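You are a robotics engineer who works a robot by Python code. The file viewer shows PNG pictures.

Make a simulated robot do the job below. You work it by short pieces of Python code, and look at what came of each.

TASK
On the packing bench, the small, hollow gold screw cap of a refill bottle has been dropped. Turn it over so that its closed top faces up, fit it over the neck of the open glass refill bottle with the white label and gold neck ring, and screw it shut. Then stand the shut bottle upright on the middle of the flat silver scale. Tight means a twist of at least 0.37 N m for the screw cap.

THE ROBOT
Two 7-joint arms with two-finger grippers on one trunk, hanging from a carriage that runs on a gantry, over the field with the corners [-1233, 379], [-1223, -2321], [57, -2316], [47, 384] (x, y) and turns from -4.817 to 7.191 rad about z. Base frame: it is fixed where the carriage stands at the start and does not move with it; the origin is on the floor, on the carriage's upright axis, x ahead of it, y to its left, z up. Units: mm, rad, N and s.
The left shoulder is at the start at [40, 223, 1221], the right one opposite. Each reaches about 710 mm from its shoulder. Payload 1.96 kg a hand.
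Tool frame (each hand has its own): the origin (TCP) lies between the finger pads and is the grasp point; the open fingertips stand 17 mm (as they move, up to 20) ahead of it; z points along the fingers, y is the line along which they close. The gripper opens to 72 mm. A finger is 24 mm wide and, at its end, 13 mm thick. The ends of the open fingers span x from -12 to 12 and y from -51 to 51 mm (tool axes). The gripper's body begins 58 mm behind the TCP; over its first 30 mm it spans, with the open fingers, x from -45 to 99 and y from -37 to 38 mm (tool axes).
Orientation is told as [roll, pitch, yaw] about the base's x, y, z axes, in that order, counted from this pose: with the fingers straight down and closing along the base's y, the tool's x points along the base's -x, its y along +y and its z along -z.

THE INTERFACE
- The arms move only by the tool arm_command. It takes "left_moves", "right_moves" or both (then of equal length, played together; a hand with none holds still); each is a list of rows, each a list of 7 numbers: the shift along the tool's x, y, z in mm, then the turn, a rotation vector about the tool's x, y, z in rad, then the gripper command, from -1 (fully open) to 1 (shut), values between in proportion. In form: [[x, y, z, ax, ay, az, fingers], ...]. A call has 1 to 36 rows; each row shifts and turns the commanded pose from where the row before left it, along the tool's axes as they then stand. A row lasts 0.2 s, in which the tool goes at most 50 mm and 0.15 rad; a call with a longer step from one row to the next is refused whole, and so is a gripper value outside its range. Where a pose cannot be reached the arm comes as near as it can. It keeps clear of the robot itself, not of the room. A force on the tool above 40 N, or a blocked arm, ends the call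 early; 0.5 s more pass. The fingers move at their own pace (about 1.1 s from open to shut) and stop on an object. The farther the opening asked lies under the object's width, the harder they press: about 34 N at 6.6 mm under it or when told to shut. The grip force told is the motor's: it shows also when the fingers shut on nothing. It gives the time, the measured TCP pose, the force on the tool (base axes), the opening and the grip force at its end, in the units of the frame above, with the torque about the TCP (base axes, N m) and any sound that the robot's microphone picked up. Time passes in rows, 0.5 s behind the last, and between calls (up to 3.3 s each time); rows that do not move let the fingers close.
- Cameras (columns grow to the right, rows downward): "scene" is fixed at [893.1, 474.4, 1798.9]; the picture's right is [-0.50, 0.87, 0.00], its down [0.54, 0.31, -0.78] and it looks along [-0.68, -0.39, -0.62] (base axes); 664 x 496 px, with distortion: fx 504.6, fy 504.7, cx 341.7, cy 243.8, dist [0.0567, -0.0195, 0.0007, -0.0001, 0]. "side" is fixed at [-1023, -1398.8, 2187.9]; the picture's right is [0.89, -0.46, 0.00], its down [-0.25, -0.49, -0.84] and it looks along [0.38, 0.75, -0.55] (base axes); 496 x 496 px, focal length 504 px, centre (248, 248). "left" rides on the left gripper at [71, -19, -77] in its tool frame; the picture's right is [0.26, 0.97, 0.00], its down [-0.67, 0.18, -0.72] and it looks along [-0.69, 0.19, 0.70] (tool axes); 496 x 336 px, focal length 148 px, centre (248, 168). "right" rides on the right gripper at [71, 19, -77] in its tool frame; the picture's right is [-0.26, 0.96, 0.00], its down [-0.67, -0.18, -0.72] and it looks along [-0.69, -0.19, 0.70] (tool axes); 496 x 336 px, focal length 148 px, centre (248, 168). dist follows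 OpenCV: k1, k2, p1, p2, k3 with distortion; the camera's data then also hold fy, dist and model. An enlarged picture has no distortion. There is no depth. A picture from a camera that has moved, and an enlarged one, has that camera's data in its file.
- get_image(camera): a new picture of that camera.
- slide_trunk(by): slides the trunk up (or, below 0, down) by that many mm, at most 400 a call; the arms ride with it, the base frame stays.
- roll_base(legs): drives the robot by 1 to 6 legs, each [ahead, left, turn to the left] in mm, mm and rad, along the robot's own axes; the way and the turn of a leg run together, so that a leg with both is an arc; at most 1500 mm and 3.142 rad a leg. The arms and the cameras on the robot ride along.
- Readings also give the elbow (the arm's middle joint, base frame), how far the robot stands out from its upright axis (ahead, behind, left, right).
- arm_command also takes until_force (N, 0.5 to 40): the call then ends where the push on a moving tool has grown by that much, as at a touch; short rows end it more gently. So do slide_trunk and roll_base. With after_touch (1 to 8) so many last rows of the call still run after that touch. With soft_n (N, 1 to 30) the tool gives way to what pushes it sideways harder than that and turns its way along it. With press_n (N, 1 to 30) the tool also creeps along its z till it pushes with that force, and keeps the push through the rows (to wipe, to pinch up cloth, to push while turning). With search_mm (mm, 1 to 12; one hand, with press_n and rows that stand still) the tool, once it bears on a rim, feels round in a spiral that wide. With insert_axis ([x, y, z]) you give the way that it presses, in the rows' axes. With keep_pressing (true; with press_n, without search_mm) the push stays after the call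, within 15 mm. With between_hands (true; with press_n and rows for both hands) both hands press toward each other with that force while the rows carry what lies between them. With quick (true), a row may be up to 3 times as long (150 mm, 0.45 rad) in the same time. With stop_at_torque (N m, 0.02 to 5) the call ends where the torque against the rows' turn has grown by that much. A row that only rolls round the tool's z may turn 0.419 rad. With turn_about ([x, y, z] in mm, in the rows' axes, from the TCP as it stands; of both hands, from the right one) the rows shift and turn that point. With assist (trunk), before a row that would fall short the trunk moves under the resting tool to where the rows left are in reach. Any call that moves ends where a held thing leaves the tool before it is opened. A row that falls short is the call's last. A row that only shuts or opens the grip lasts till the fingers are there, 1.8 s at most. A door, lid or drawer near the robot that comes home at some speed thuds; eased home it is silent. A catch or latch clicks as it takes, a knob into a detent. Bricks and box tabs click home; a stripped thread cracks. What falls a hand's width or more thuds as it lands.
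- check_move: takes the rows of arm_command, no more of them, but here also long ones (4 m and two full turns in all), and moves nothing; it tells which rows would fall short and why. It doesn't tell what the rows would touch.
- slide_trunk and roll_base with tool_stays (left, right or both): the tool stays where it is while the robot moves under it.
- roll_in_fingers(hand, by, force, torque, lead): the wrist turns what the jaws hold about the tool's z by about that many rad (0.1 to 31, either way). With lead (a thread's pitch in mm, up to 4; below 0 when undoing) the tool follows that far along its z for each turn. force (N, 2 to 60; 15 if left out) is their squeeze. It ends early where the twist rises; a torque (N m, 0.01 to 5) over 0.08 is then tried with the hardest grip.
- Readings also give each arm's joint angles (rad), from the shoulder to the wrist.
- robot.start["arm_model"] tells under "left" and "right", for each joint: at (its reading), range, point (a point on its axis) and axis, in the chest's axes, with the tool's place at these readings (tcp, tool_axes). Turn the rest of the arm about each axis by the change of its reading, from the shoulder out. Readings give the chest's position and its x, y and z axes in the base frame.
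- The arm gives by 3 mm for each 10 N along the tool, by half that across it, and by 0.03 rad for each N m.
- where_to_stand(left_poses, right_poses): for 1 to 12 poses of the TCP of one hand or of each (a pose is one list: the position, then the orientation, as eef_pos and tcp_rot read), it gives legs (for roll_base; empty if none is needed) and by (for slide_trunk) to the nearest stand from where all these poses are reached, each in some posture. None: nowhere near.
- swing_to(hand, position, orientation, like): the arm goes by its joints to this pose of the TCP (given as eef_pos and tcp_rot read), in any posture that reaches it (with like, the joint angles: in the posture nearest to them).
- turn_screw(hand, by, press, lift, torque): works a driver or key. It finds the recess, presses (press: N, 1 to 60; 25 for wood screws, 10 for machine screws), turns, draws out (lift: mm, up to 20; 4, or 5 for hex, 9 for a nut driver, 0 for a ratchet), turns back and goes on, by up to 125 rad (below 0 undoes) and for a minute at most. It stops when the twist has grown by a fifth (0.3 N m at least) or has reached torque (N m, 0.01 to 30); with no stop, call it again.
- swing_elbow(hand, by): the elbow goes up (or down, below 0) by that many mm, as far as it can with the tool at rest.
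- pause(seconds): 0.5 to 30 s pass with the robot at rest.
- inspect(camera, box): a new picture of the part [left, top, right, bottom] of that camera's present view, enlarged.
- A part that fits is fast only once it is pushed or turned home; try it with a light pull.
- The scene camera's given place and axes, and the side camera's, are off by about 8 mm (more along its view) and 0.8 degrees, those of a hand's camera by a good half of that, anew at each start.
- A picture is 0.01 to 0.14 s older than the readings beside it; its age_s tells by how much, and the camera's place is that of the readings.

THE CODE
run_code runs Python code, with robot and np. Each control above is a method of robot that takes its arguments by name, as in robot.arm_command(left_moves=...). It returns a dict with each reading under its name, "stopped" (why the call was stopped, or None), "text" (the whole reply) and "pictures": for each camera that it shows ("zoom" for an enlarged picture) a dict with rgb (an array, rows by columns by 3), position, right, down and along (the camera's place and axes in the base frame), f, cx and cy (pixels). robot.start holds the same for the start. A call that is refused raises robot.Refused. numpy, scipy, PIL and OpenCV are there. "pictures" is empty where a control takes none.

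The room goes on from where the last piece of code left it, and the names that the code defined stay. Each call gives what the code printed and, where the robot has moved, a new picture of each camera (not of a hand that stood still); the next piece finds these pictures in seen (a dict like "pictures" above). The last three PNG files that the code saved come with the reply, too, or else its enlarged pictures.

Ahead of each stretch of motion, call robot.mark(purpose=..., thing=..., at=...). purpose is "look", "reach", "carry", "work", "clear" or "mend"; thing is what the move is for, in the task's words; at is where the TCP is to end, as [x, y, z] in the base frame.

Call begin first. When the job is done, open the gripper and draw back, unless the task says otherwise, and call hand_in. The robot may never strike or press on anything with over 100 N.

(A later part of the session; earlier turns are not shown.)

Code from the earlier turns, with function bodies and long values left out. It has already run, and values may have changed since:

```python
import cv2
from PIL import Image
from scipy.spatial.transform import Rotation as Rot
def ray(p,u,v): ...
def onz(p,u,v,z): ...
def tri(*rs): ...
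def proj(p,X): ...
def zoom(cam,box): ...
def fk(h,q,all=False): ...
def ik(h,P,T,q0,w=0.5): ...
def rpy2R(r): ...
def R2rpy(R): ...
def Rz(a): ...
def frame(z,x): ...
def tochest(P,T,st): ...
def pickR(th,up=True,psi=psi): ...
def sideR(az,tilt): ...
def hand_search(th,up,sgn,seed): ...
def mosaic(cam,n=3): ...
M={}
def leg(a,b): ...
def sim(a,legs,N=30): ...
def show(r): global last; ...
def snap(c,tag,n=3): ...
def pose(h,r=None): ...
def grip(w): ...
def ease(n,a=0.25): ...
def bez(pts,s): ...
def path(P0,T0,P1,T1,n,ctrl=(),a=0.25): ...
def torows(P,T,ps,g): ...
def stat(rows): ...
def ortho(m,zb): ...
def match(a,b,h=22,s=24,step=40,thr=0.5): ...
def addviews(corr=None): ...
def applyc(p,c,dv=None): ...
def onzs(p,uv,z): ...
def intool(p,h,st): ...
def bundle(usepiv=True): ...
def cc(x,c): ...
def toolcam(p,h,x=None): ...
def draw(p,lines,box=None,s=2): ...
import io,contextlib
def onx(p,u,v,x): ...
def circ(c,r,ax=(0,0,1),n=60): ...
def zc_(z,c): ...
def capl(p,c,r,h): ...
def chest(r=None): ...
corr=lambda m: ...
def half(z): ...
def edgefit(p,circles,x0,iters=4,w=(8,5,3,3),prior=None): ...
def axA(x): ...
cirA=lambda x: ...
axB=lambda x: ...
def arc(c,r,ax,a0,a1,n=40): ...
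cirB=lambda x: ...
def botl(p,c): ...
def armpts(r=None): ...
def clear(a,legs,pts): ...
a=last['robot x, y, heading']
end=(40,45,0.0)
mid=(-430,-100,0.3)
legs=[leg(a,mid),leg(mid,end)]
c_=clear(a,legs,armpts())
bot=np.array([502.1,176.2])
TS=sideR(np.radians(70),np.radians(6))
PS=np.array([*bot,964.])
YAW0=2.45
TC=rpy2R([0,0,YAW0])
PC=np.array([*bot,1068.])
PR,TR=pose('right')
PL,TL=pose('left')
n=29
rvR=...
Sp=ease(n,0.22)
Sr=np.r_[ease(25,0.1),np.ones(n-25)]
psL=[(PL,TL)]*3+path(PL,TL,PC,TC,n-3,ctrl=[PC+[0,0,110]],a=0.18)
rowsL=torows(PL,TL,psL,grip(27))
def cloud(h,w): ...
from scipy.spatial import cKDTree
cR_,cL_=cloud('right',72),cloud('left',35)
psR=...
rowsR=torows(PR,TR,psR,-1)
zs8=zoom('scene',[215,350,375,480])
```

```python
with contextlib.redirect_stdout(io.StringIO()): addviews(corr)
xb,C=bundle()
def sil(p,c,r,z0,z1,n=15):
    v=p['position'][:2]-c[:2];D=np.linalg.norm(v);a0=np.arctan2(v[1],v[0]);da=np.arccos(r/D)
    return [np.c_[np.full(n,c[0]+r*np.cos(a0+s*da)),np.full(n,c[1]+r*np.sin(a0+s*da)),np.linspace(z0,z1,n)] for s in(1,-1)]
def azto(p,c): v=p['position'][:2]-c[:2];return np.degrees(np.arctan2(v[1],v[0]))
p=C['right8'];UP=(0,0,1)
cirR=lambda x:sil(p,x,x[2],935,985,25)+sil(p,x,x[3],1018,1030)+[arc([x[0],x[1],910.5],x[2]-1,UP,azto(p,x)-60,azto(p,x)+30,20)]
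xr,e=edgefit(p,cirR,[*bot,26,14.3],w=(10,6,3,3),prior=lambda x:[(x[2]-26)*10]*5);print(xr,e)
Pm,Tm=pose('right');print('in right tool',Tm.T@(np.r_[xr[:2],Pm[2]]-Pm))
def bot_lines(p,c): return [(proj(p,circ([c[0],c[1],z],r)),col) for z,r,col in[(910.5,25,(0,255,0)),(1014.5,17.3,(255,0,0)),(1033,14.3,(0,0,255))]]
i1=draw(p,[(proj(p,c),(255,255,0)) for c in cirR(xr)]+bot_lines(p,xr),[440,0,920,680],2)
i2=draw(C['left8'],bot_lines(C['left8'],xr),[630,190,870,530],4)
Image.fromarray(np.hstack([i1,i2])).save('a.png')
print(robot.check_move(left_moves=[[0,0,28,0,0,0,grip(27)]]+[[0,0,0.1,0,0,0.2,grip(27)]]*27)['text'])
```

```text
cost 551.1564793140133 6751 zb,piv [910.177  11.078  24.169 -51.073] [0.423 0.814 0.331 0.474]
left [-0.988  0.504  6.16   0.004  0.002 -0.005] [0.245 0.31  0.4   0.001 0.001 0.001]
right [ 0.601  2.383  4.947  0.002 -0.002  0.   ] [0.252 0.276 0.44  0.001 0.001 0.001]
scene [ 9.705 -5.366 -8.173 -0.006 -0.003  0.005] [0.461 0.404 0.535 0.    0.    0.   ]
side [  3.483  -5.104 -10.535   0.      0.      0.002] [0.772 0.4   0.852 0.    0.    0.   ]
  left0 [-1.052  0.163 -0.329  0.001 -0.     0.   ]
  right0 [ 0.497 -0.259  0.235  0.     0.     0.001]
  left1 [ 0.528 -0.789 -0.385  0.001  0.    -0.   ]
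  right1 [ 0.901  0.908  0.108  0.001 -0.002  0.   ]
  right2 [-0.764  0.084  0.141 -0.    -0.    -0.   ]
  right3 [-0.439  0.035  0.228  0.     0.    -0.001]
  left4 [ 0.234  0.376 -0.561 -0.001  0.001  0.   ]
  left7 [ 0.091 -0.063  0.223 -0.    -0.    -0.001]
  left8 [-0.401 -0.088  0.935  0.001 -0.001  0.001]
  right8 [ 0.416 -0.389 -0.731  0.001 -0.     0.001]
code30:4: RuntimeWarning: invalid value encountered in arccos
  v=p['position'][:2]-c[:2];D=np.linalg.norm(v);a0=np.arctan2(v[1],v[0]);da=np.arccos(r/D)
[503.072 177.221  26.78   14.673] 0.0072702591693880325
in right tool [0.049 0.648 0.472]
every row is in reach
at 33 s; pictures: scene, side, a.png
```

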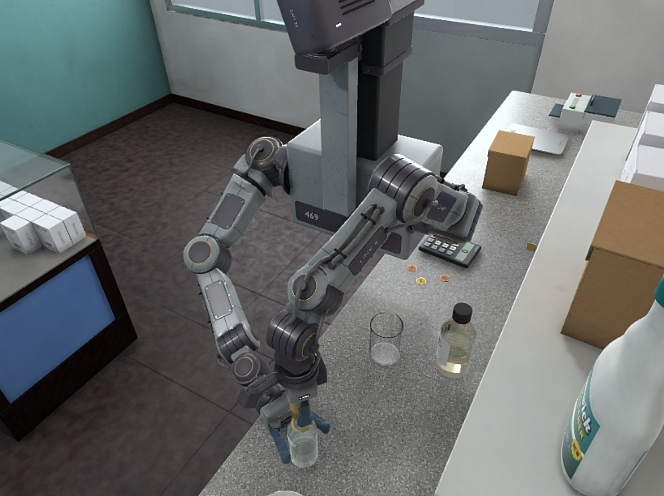

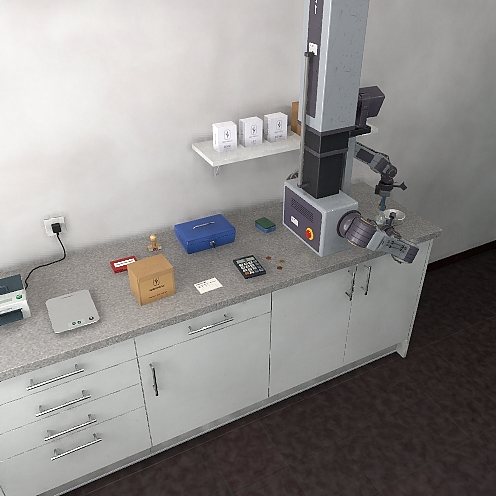

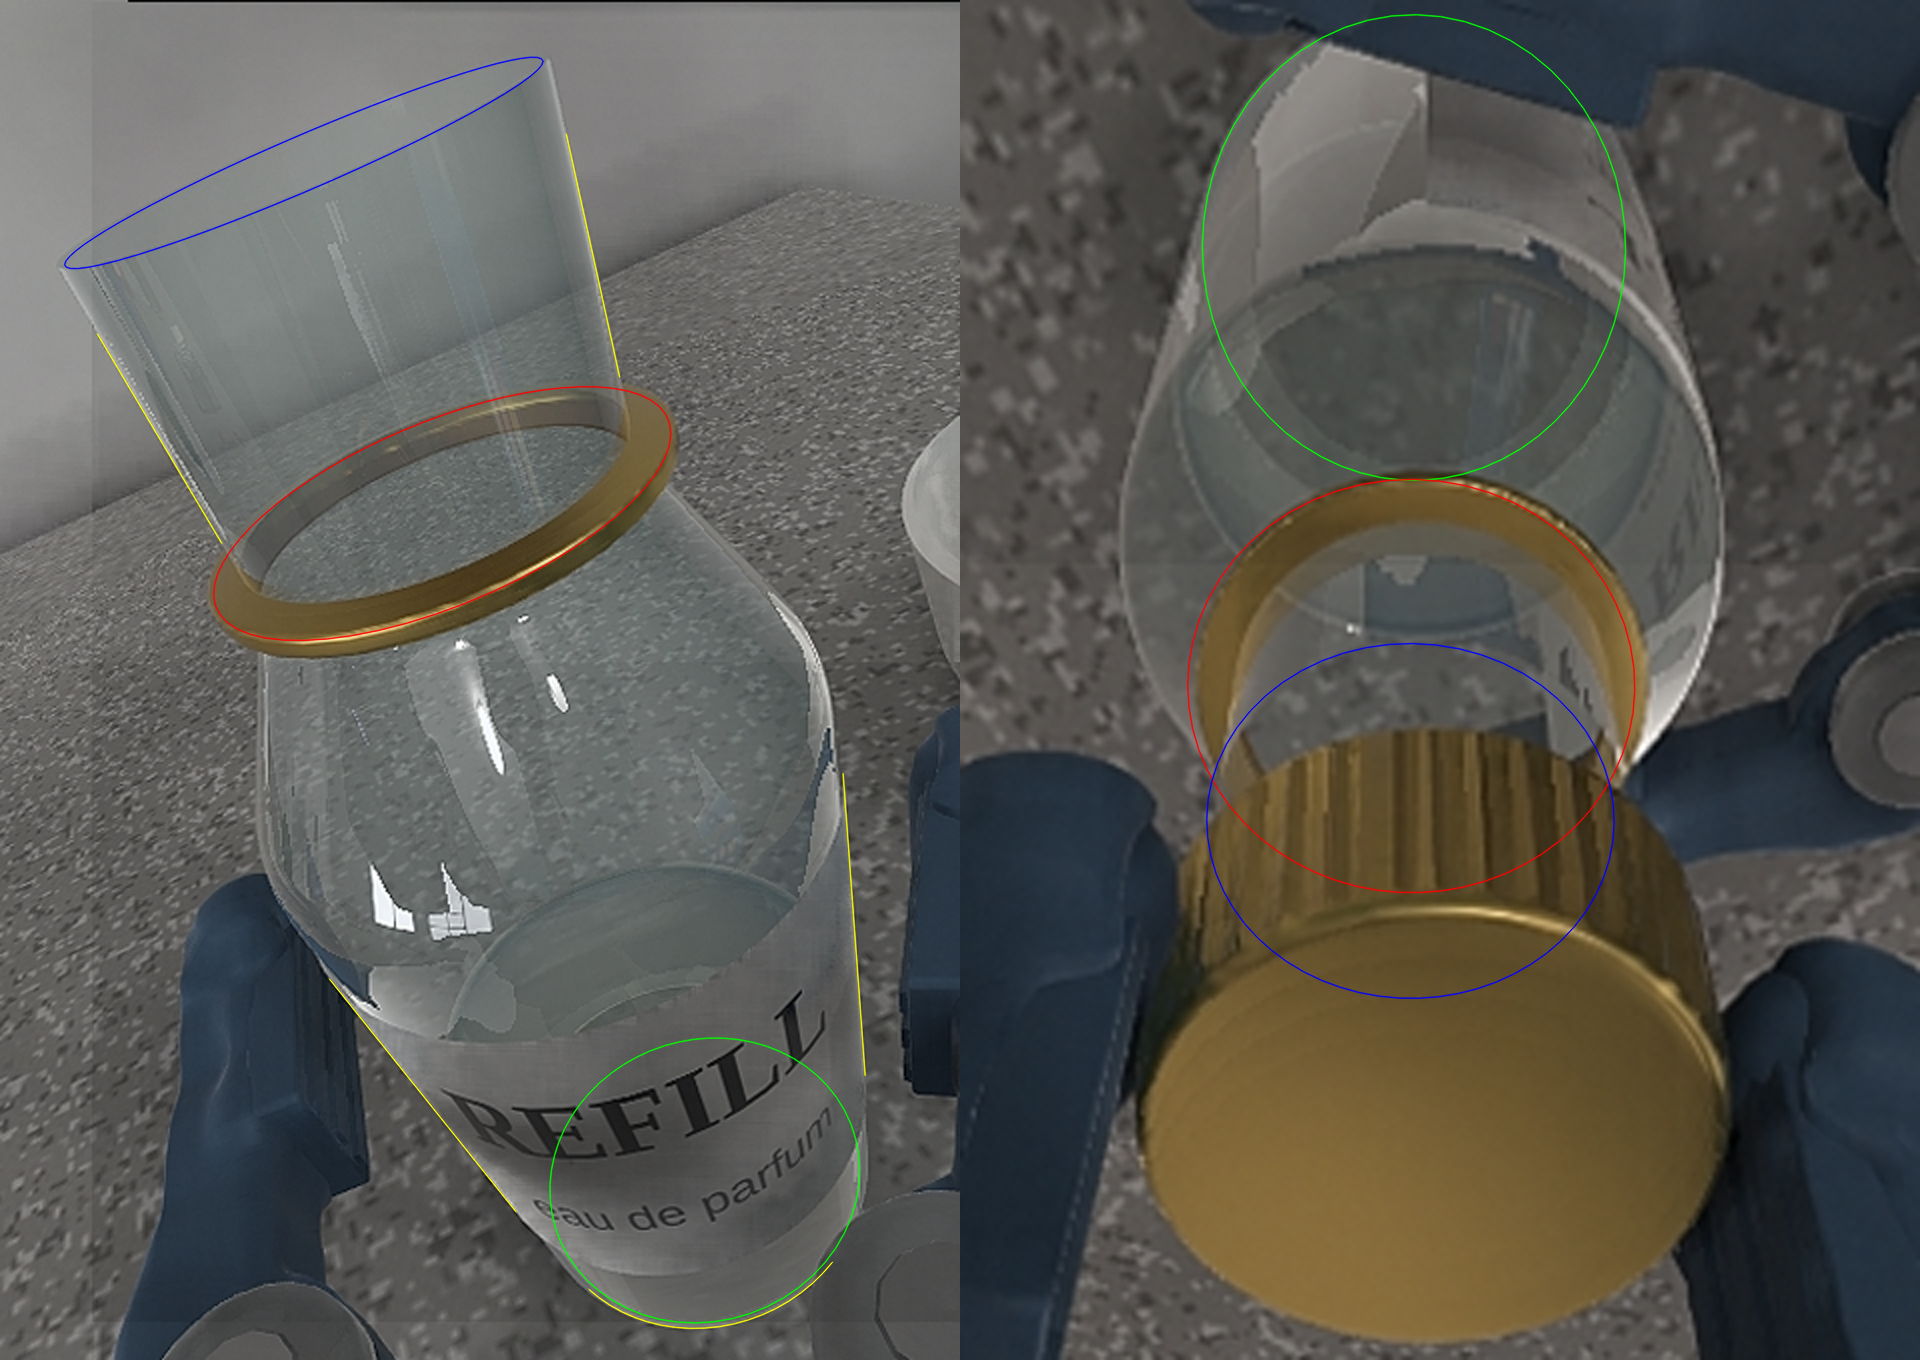

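```python
robot.mark(purpose='reach',thing='glass refill bottle',at=PS.tolist())
show(robot.arm_command(right_moves=[[0,0.3,0,0,0,0,grip(58)],[0,0,0,0,0,0,grip(44)],[0,0,0,0,0,0,grip(44)]],left_moves=[[0,0,5,0,0,0,grip(27)],[0,0,5.5,0,0,0,grip(27)],[0,0,0,0,0,0,grip(27)]]))
zr9=zoom('right',[130,0,300,120]);zl9=zoom('left',[190,95,310,185]);zs9=zoom('scene',[262,385,342,465]);zd9=zoom('side',[360,195,404,239])
Image.fromarray(np.vstack([draw(zr9,[]),draw(zl9,[])])).save('a.png');Image.fromarray(np.hstack([zs9['rgb'][:496],zd9['rgb']])).save('b.png')
```

```text
clock: 34.0
left_eef_pos: [502.8, 176.5, 1055.8]
left_tcp_rot: [0.005, -0.004, 2.45]
left_wrist_force: [0.2, 0.3, -0.3]
left_torque: [-0.03, -0.02, 0.0]
left_grip_width: 34.5
left_finger_force: 33.0
left_joint angles: [2.342, -0.103, 0.255, 1.461, 0.173, -0.88, 2.564]
left_elbow: [282.7, 237.9, 1382.0]
right_eef_pos: [502.2, 177.0, 964.6]
right_tcp_rot: [0.03, 1.463, -1.891]
right_wrist_force: [0.2, 0.3, 0.8]
right_torque: [0.03, 0.03, -0.02]
right_grip_width: 51.9
right_finger_force: 19.1
right_joint angles: [1.03, 0.194, 1.456, 1.182, -0.206, -0.211, 1.126]
right_elbow: [302.7, -193.9, 1084.5]
left joints allow a turn about the tool's z of: [2.618, -1.222]
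right joints allow a turn about the tool's z of: [2.793, -5.411]
trunk travel left (down, up): [-704.0, 136.0]
robot x, y, heading: [37.3, 47.6, -0.0]
stands out: [558.0, 94.0, 279.0, 312.0]
chest position: [40.3, 46.5, 1221.8]
chest axes: [[1.0, 0.0052, 0.0], [-0.0052, 1.0, 0.0], [0.0, 0.0, 1.0]]
at 34 s; pictures: scene, right, left, side, a.png, b.png
```

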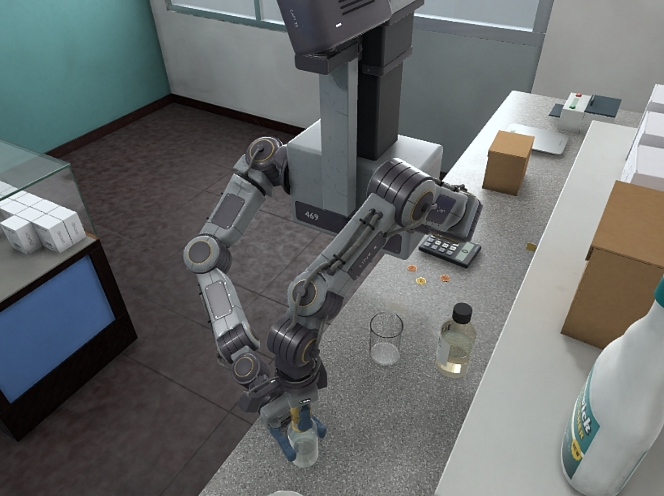

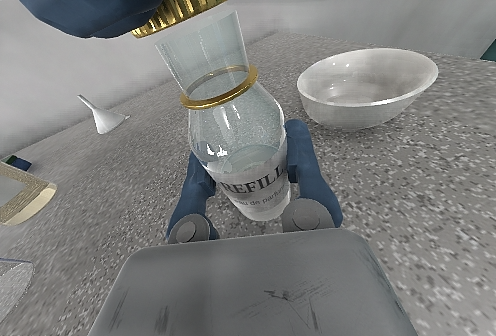

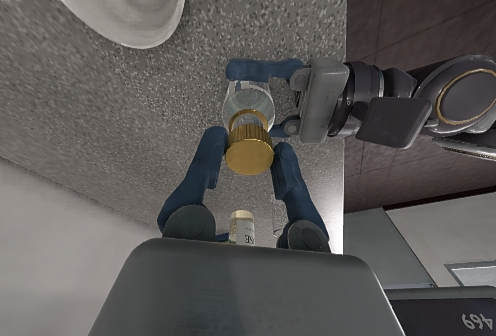

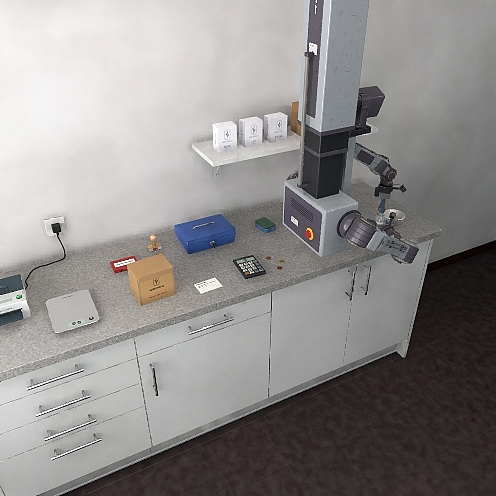

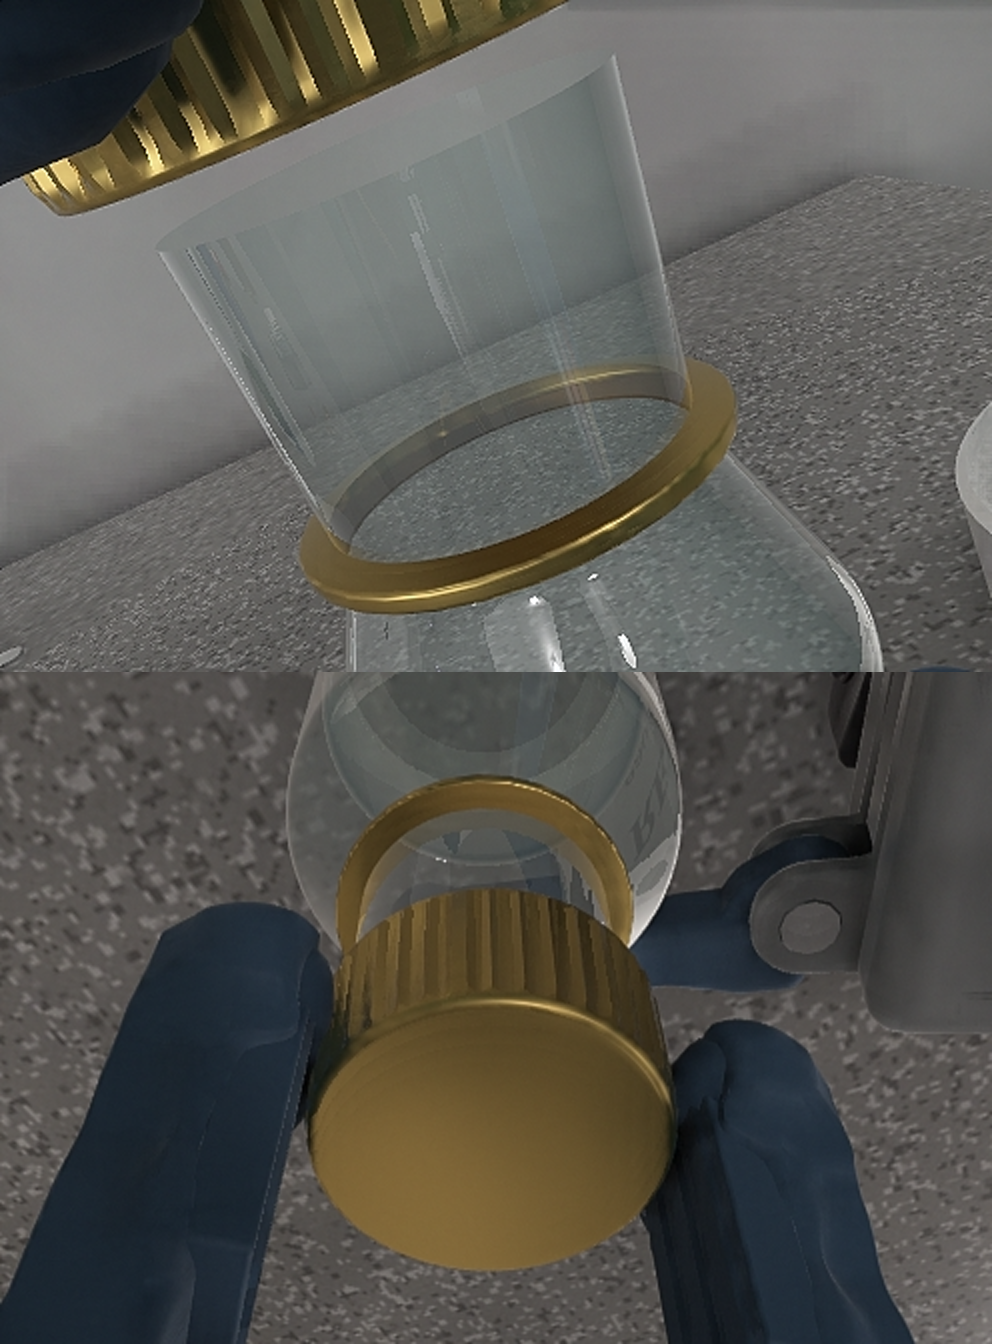

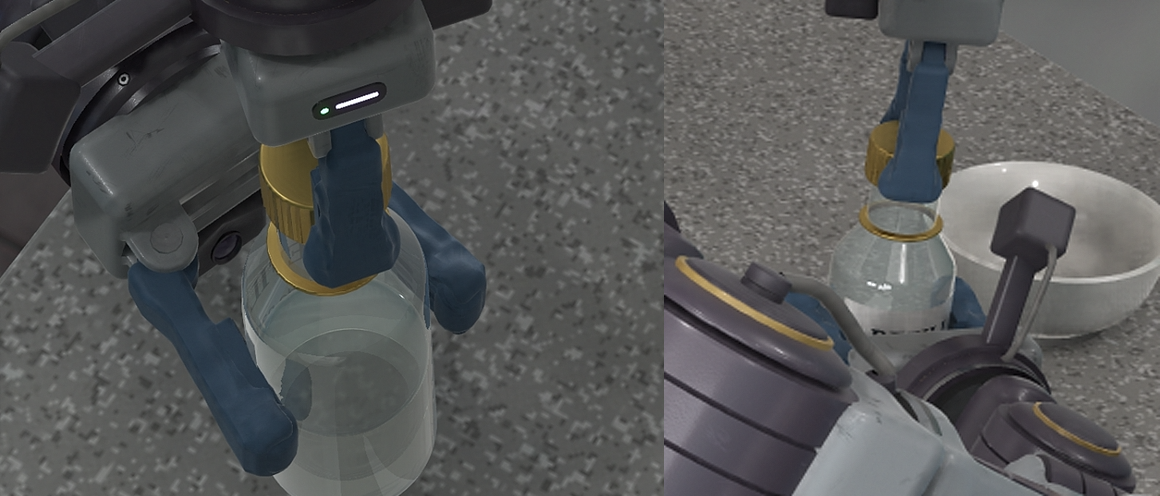

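```python
def unwrap(p,c,zr=(990,1060),s=10,w=30):
    v=np.r_[c[:2]-p['position'][:2],0];v/=np.linalg.norm(v);u=np.array([v[1],-v[0],0])
    a,z=np.meshgrid(np.arange(-w,w+.01,1/s),np.arange(zr[1],zr[0],-1/s))
    P=np.r_[c[:2],0]+a.reshape(-1,1)*u+np.outer(z.ravel(),[0,0,1]);uv=proj(p,P).astype(np.float32)
    im=cv2.remap(np.ascontiguousarray(p['rgb']),uv[:,0].reshape(a.shape),uv[:,1].reshape(a.shape),cv2.INTER_CUBIC)
    D=np.linalg.norm(c[:2]-p['position'][:2])
    for r in(-17.4,17.4):
        x=int(round((w+r/np.sqrt(1-r*r/D/D))*s));im[::4,x]=(255,0,0)
    return im,u
ims=[]
for z,c in((zr9,'right'),(zl9,'left'),(zs9,'scene'),(zd9,'side')):
    im,u=unwrap(zc_(z,c),np.array([502.5,177.]),(990,1070));ims.append(im);print(c,u)
Image.fromarray(np.vstack([np.hstack(ims[:2]),np.hstack(ims[2:])])).save('a.png')
p=zc_(zl9,'left');az=azto(p,bot)
f1=lambda x:[arc([x[0],x[1],1013.3],x[2],UP,az-95,az+95,60)]
x1,e=edgefit(p,f1,[502.5,177,17.4]);print('ring',x1,e)
f2=lambda x:[arc([x[0],x[1],x[2]+16.8],17.1,UP,az+125,az+235,40),arc([x[0],x[1],x[2]],17.3,UP,az-50,az+50,40)]
x2,e=edgefit(p,f2,[502.8,176.5,1035]);print('cap',x2,e)
o,d=ray(zc_(zr9,'right'),31,108);print('rim z by right cam',o+d*np.sqrt(np.sum((bot-o[:2])**2)-17**2)/np.linalg.norm(d[:2]))
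```

```text
right [ 0.995 -0.103  0.   ]
left [0.414 0.91  0.   ]
scene [-0.621  0.784  0.   ]
side [ 0.72  -0.694  0.   ]
ring [500.915 176.86   17.57 ] 0.3549594027259215
cap [ 504.667  174.747 1039.68 ] 0.6276288713589346
rim z by right cam [ 484.508  173.546 1036.56 ]
at 34 s; pictures: a.png
```

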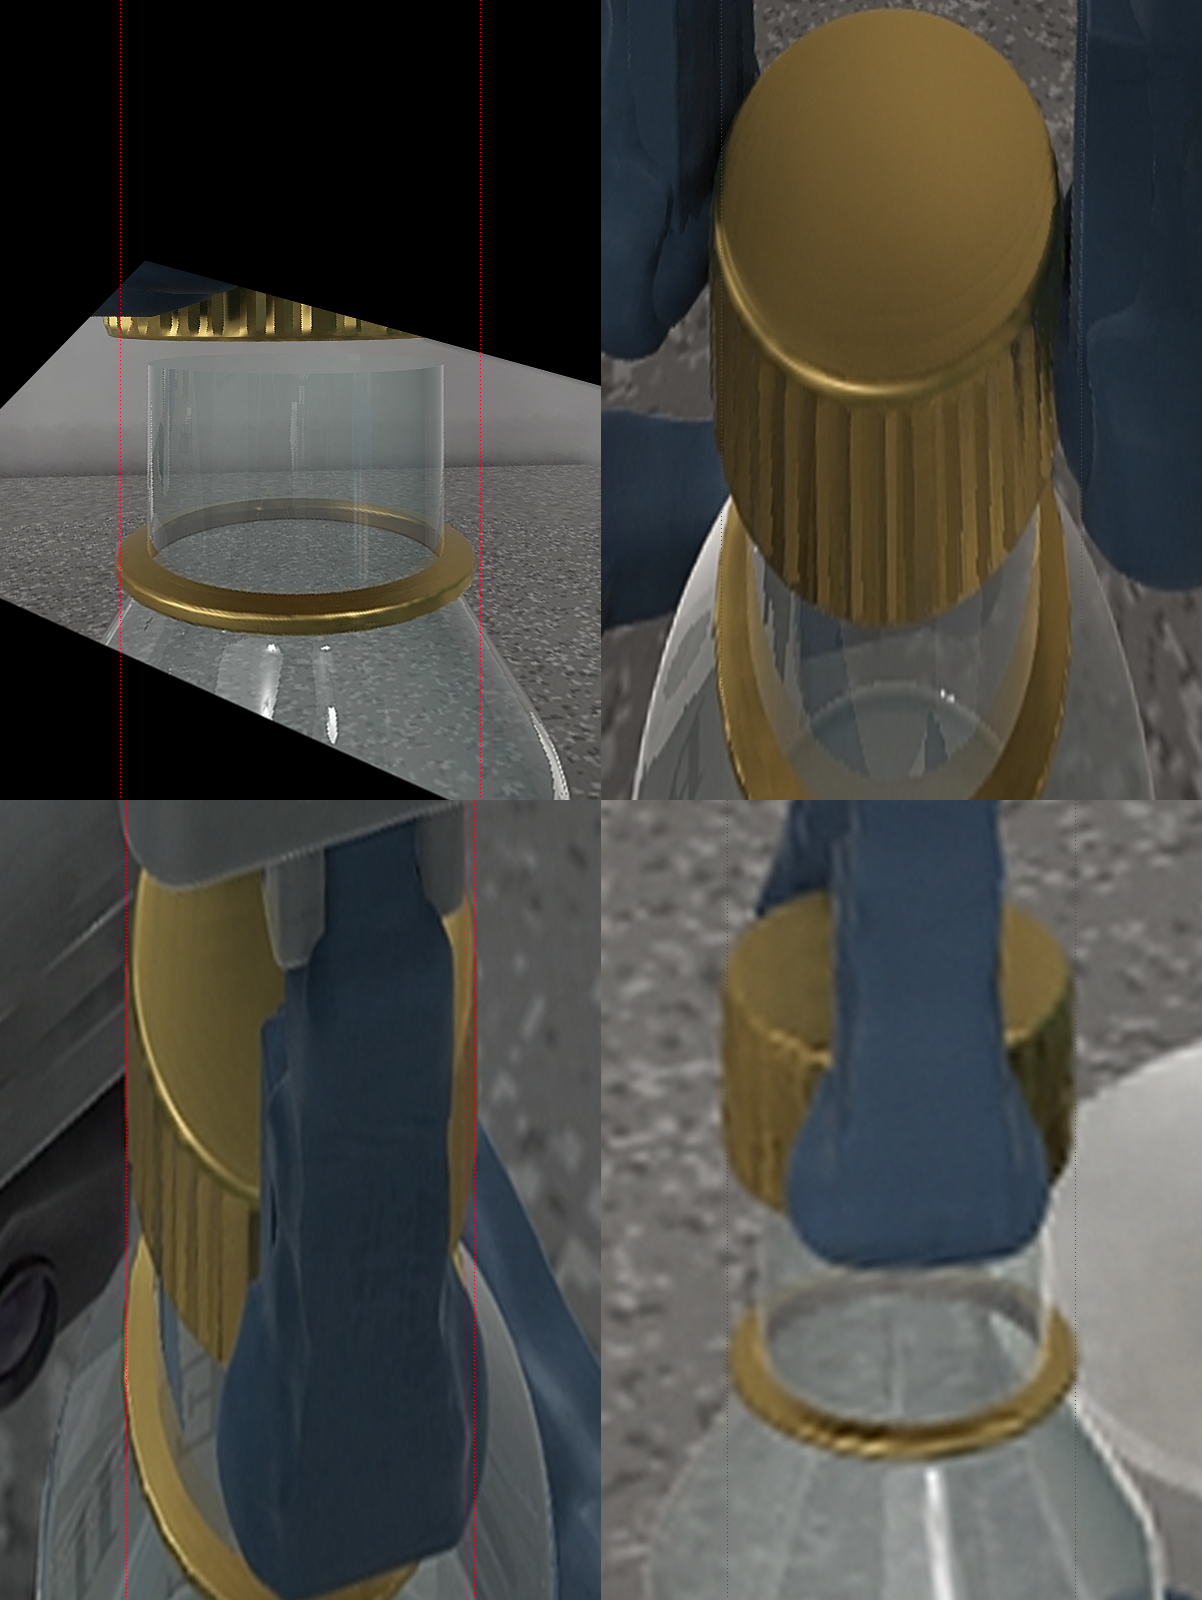

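```python
r=robot.get_image(camera='right');print({k:v for k,v in r.items() if k!='pictures'})
d=TC.T@[1.15,0.3,0]
G=grip(27)
rows=[[float(d[0]),float(d[1]),1,0,0,0,G]]+[[0,0,1.5,0,0,0,G]]*2+[[0,0,2.5,0,0,0,G]]*4+[[0,0,1.3,0,0,0,G]]*6
robot.mark(purpose='carry',thing='gold screw cap',at=[503,177,1039])
show(robot.arm_command(left_moves=rows,until_force=4))
zr10=zoom('right',[130,0,300,120]);zd10=zoom('side',[360,195,404,239])
Image.fromarray(np.hstack([unwrap(zc_(z,c),np.array([502.5,177.]),(990,1060))[0] for z,c in((zr10,'right'),(zd10,'side'))])).save('a.png')
```

```text
{'stopped': None, 'text': 'taken', 'taken': ''}
clock: 36.6
left_eef_pos: [502.1, 175.7, 1043.5]
left_tcp_rot: [0.007, -0.002, 2.451]
left_wrist_force: [-0.9, -0.7, -1.2]
left_torque: [-0.1, 0.1, 0.01]
left_grip_width: 34.5
left_finger_force: 33.9
left_joint angles: [2.313, -0.12, 0.223, 1.456, 0.12, -0.855, 2.594]
left_elbow: [285.2, 235.8, 1374.8]
right_eef_pos: [502.3, 177.0, 964.6]
right_tcp_rot: [0.033, 1.464, -1.889]
right_wrist_force: [0.2, 0.6, 0.6]
right_torque: [0.05, -0.08, 0.01]
right_grip_width: 51.5
right_finger_force: 33.1
right_joint angles: [1.031, 0.194, 1.456, 1.183, -0.206, -0.213, 1.126]
right_elbow: [302.7, -193.9, 1084.5]
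left joints allow a turn about the tool's z of: [6.109, -1.222]
trunk travel left (down, up): [-704.0, 136.0]
robot x, y, heading: [37.3, 47.6, -0.0]
stands out: [559.0, 94.0, 279.0, 312.0]
chest position: [40.3, 46.5, 1221.2]
chest axes: [[1.0, 0.0052, 0.0], [-0.0052, 1.0, 0.0], [0.0, 0.0, 1.0]]
stopped in row 11 (left hand): the force on the tool changed by as much as was asked; the commanded pose now lies on the row's line, as far along as the tool got
at 37 s; pictures: scene, left, side, a.png
```

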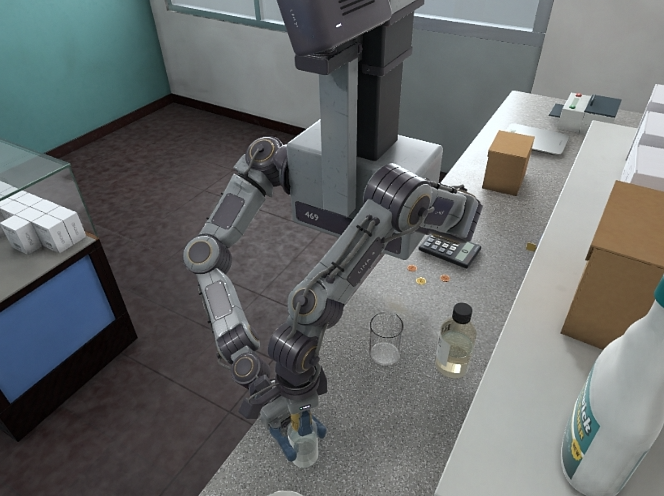

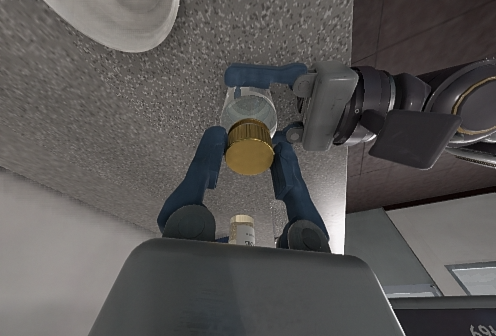

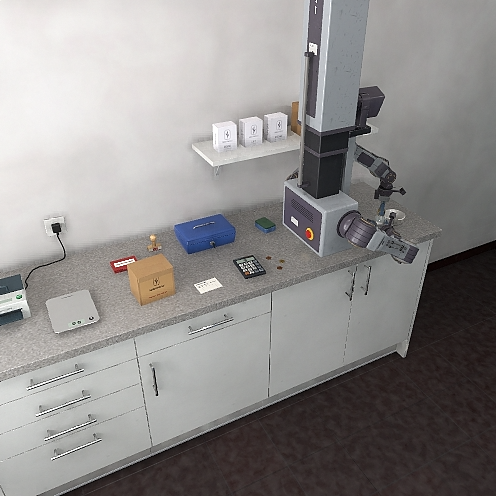

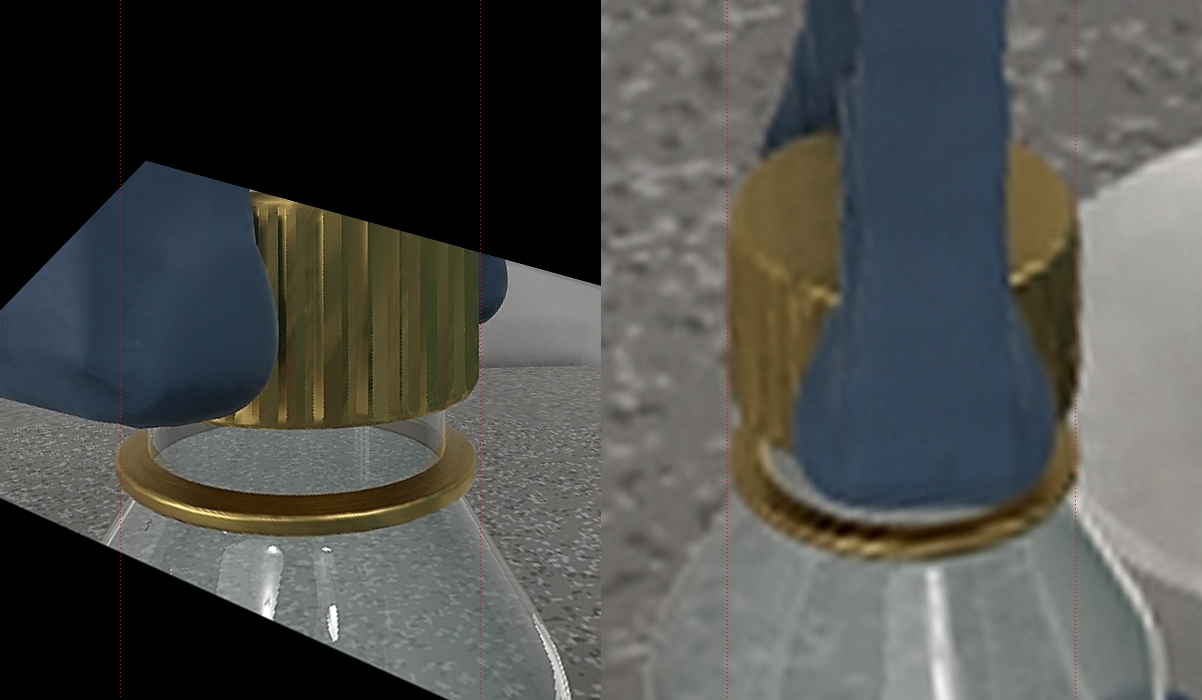

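```python
G=grip(30.5)
lv=TC.T@[-0.005,0.003,0]
rows=[[0,0,0,float(lv[0]),float(lv[1]),0.06,G],[0,0,0.05,0,0,0.14,G]]+[[0,0,0.09,0,0,0.2,G]]*18+[[0,0,0.05,0,0,0.1,G]]
robot.mark(purpose='work',thing='gold screw cap',at=[502.5,176.5,1039])
show(robot.arm_command(left_moves=rows,press_n=4,stop_at_torque=0.25))
def look():
    global zr_,zd_
    zr_=zoom('right',[130,0,300,120]);zd_=zoom('side',[360,195,404,239])
    Image.fromarray(np.hstack([unwrap(zc_(z,c),np.array([502.5,177.]),(990,1060))[0] for z,c in((zr_,'right'),(zd_,'side'))])).save('a.png')
    Image.fromarray(robot.get_image(camera='right')['pictures']['right']['rgb']).save('r.png')
look()
```

```text
clock: 41.5
left_eef_pos: [503.5, 177.9, 1039.5]
left_tcp_rot: [-0.002, -0.003, -1.455]
left_wrist_force: [0.7, 0.2, 5.5]
left_torque: [0.05, 0.0, 0.07]
left_grip_width: 34.5
left_finger_force: 14.9
left_joint angles: [2.246, -0.429, -0.36, 1.379, -0.789, -0.749, -0.763]
left_elbow: [282.9, 170.5, 1351.9]
right_eef_pos: [502.4, 177.1, 964.5]
right_tcp_rot: [0.032, 1.462, -1.893]
right_wrist_force: [0.5, 0.4, 0.0]
right_torque: [0.02, 0.02, -0.08]
right_grip_width: 51.5
right_finger_force: 33.0
right_joint angles: [1.031, 0.195, 1.456, 1.185, -0.204, -0.209, 1.126]
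right_elbow: [301.5, -196.8, 1082.9]
left joints allow a turn about the tool's z of: [2.094, -5.061]
trunk travel left (down, up): [-704.0, 136.0]
robot x, y, heading: [37.3, 47.6, -0.0]
stands out: [512.0, 94.0, 290.0, 312.0]
chest position: [40.5, 47.4, 1221.0]
chest axes: [[1.0, 0.0052, 0.0003], [-0.0052, 1.0, 0.0001], [-0.0003, -0.0001, 1.0]]
at 42 s; pictures: scene, left, side, a.png, r.png
```

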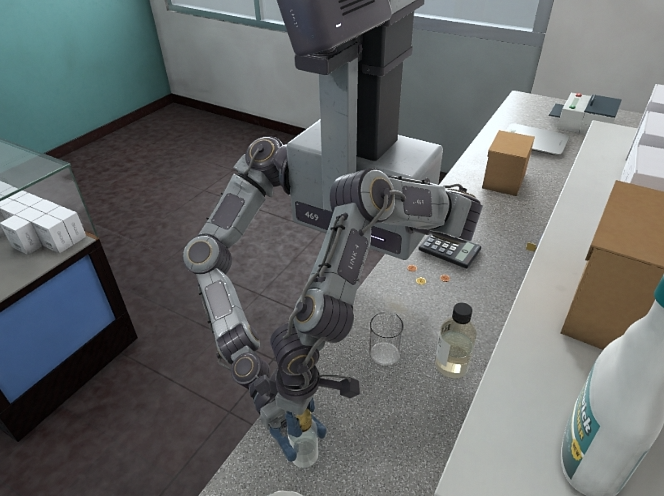

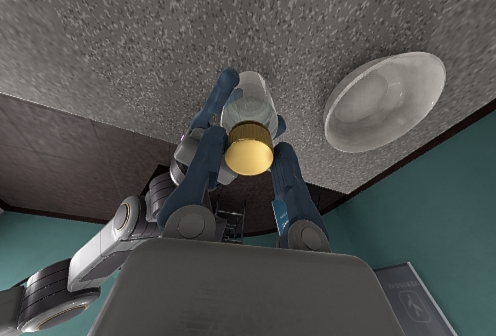

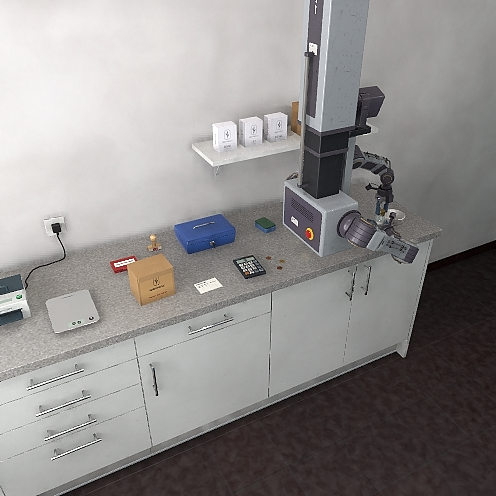

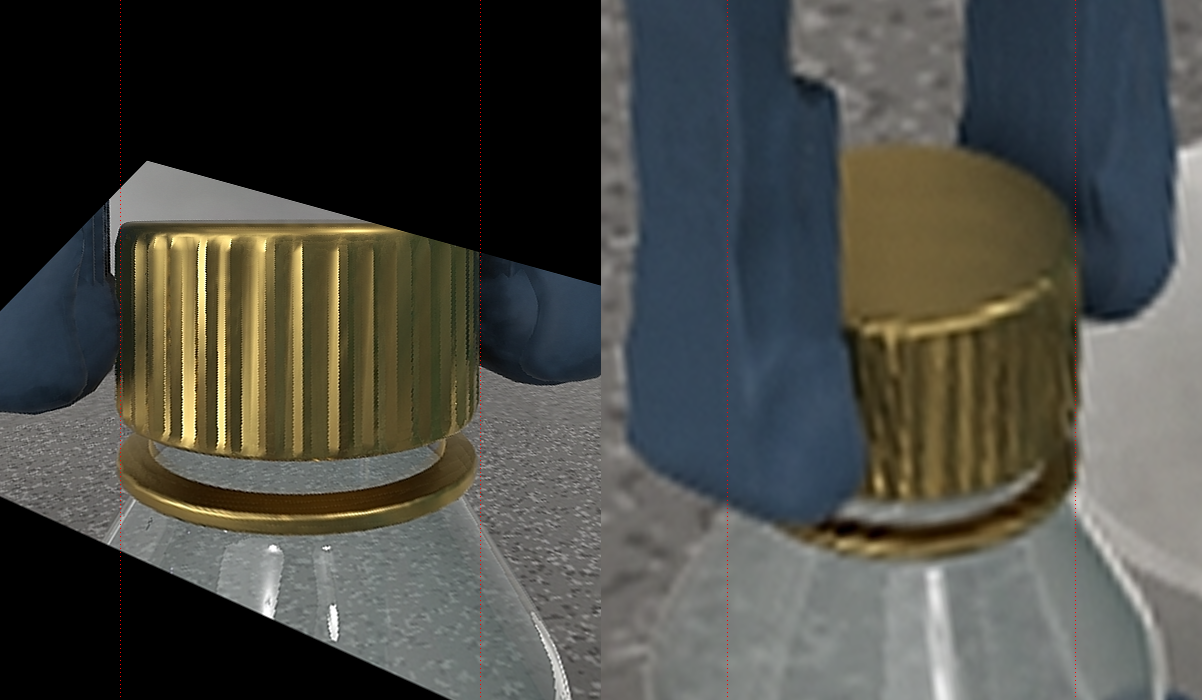

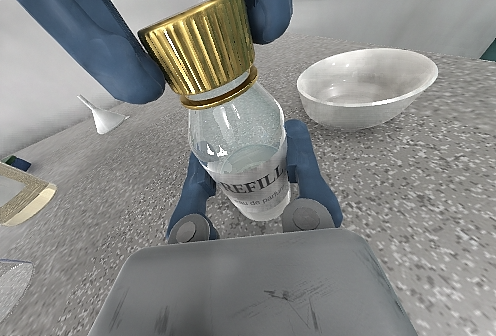

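```python
rows=[[0,0,0.06,0,0,0.12,G]]*16
print(robot.check_move(left_moves=rows)['text'])
robot.mark(purpose='work',thing='gold screw cap',at=[502.5,176.5,1038.5])
show(robot.arm_command(left_moves=rows,press_n=4,stop_at_torque=0.25));look()
```

```text
every row is in reach
clock: 45.3
left_eef_pos: [503.5, 176.1, 1037.6]
left_tcp_rot: [0.0, -0.004, -2.714]
left_wrist_force: [-0.3, 0.5, -0.7]
left_torque: [-0.02, -0.02, -0.1]
left_grip_width: 34.5
left_finger_force: 14.0
left_joint angles: [2.246, -0.417, -0.33, 1.384, -0.744, -0.756, -2.049]
left_elbow: [286.7, 173.3, 1349.6]
right_eef_pos: [502.3, 177.0, 964.6]
right_tcp_rot: [0.025, 1.463, -1.901]
right_wrist_force: [-0.4, 0.7, 0.7]
right_torque: [0.05, 0.03, 0.14]
right_grip_width: 51.5
right_finger_force: 32.8
right_joint angles: [1.031, 0.195, 1.456, 1.187, -0.206, -0.206, 1.127]
right_elbow: [301.5, -196.8, 1082.9]
left joints allow a turn about the tool's z of: [0.873, -6.283]
trunk travel left (down, up): [-704.0, 136.0]
robot x, y, heading: [37.3, 47.6, -0.0]
stands out: [548.0, 94.0, 290.0, 312.0]
chest position: [40.2, 47.2, 1220.9]
chest axes: [[1.0, 0.0052, 0.0], [-0.0052, 1.0, 0.0], [0.0, 0.0, 1.0]]
stopped in row 13 (left hand): the torque grew by the amount asked; the commanded pose is now the measured one
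at 45 s; pictures: scene, left, side, a.png, r.png
```

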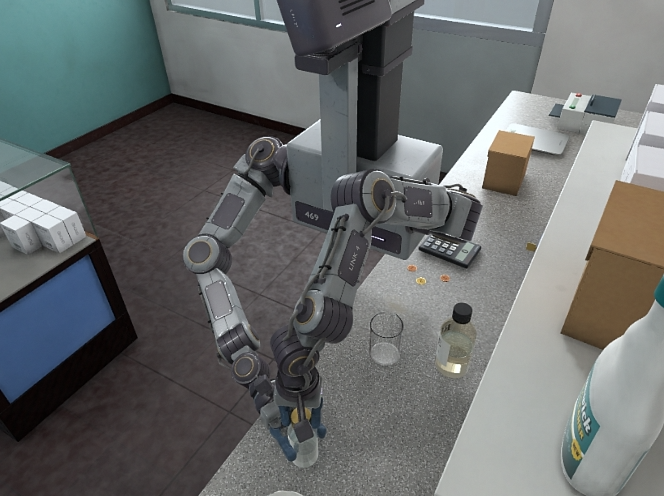

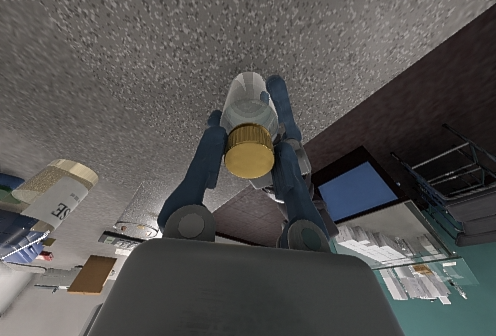

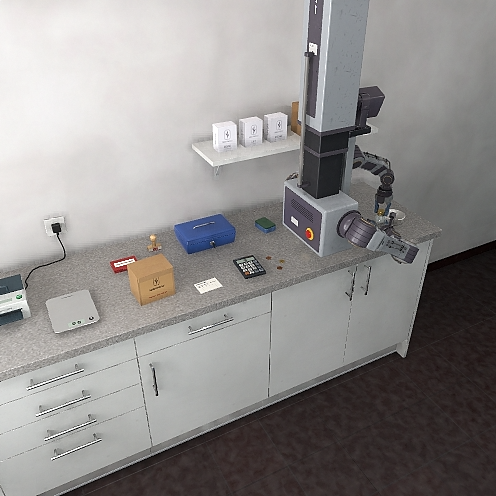

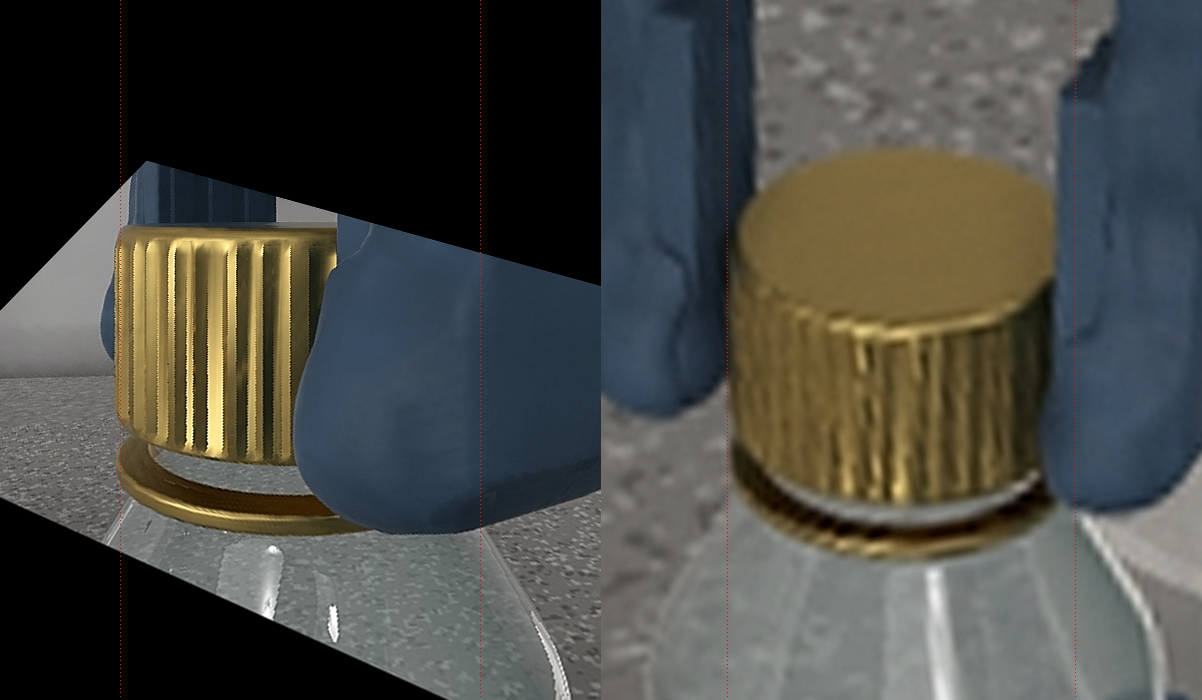

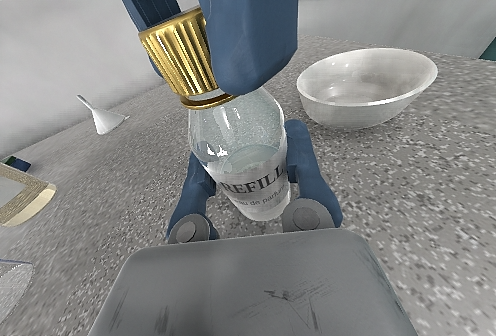

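```python
zpre=zoom('right',[130,0,320,220]);zlpre=zoom('left',[200,105,300,185])
G=grip(27)
rows=[[0,0,0,0,0,0,G]]+[[0,0,0.005,0,0,0.014,G]]*32
robot.mark(purpose='work',thing='gold screw cap',at=[502.5,176.5,1037.5])
show(robot.arm_command(left_moves=rows,stop_at_torque=0.6));look()
zpost=zoom('right',[130,0,320,220]);zlpost=zoom('left',[200,105,300,185])
Image.fromarray(np.vstack([np.hstack([zpre['rgb'],zpost['rgb']]),np.hstack([zlpre['rgb'],zlpost['rgb']])])).resize((1488,1008),Image.BICUBIC).save('r.png')
```

```text
clock: 54.1
left_eef_pos: [503.8, 176.5, 1037.8]
left_tcp_rot: [0.004, 0.002, 3.137]
left_wrist_force: [0.1, -1.6, 0.1]
left_torque: [-0.06, -0.03, 0.27]
left_grip_width: 34.1
left_finger_force: 32.0
left_joint angles: [2.285, -0.349, -0.188, 1.424, -0.543, -0.791, -2.606]
left_elbow: [283.3, 187.9, 1361.8]
right_eef_pos: [502.7, 177.3, 964.6]
right_tcp_rot: [0.043, 1.461, -1.894]
right_wrist_force: [-0.7, 0.8, 0.6]
right_torque: [-0.11, -0.01, -0.22]
right_grip_width: 51.5
right_finger_force: 32.6
right_joint angles: [1.028, 0.194, 1.456, 1.192, -0.209, -0.188, 1.122]
right_elbow: [301.2, -196.8, 1082.8]
left joints allow a turn about the tool's z of: [0.524, -6.283]
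trunk travel left (down, up): [-704.0, 136.0]
robot x, y, heading: [37.3, 47.6, -0.0]
stands out: [565.0, 94.0, 288.0, 312.0]
chest position: [40.3, 47.1, 1221.3]
chest axes: [[1.0, 0.0051, 0.0001], [-0.0051, 1.0, -0.0001], [-0.0001, 0.0001, 1.0]]
at 54 s; pictures: scene, left, side, a.png, r.png
```

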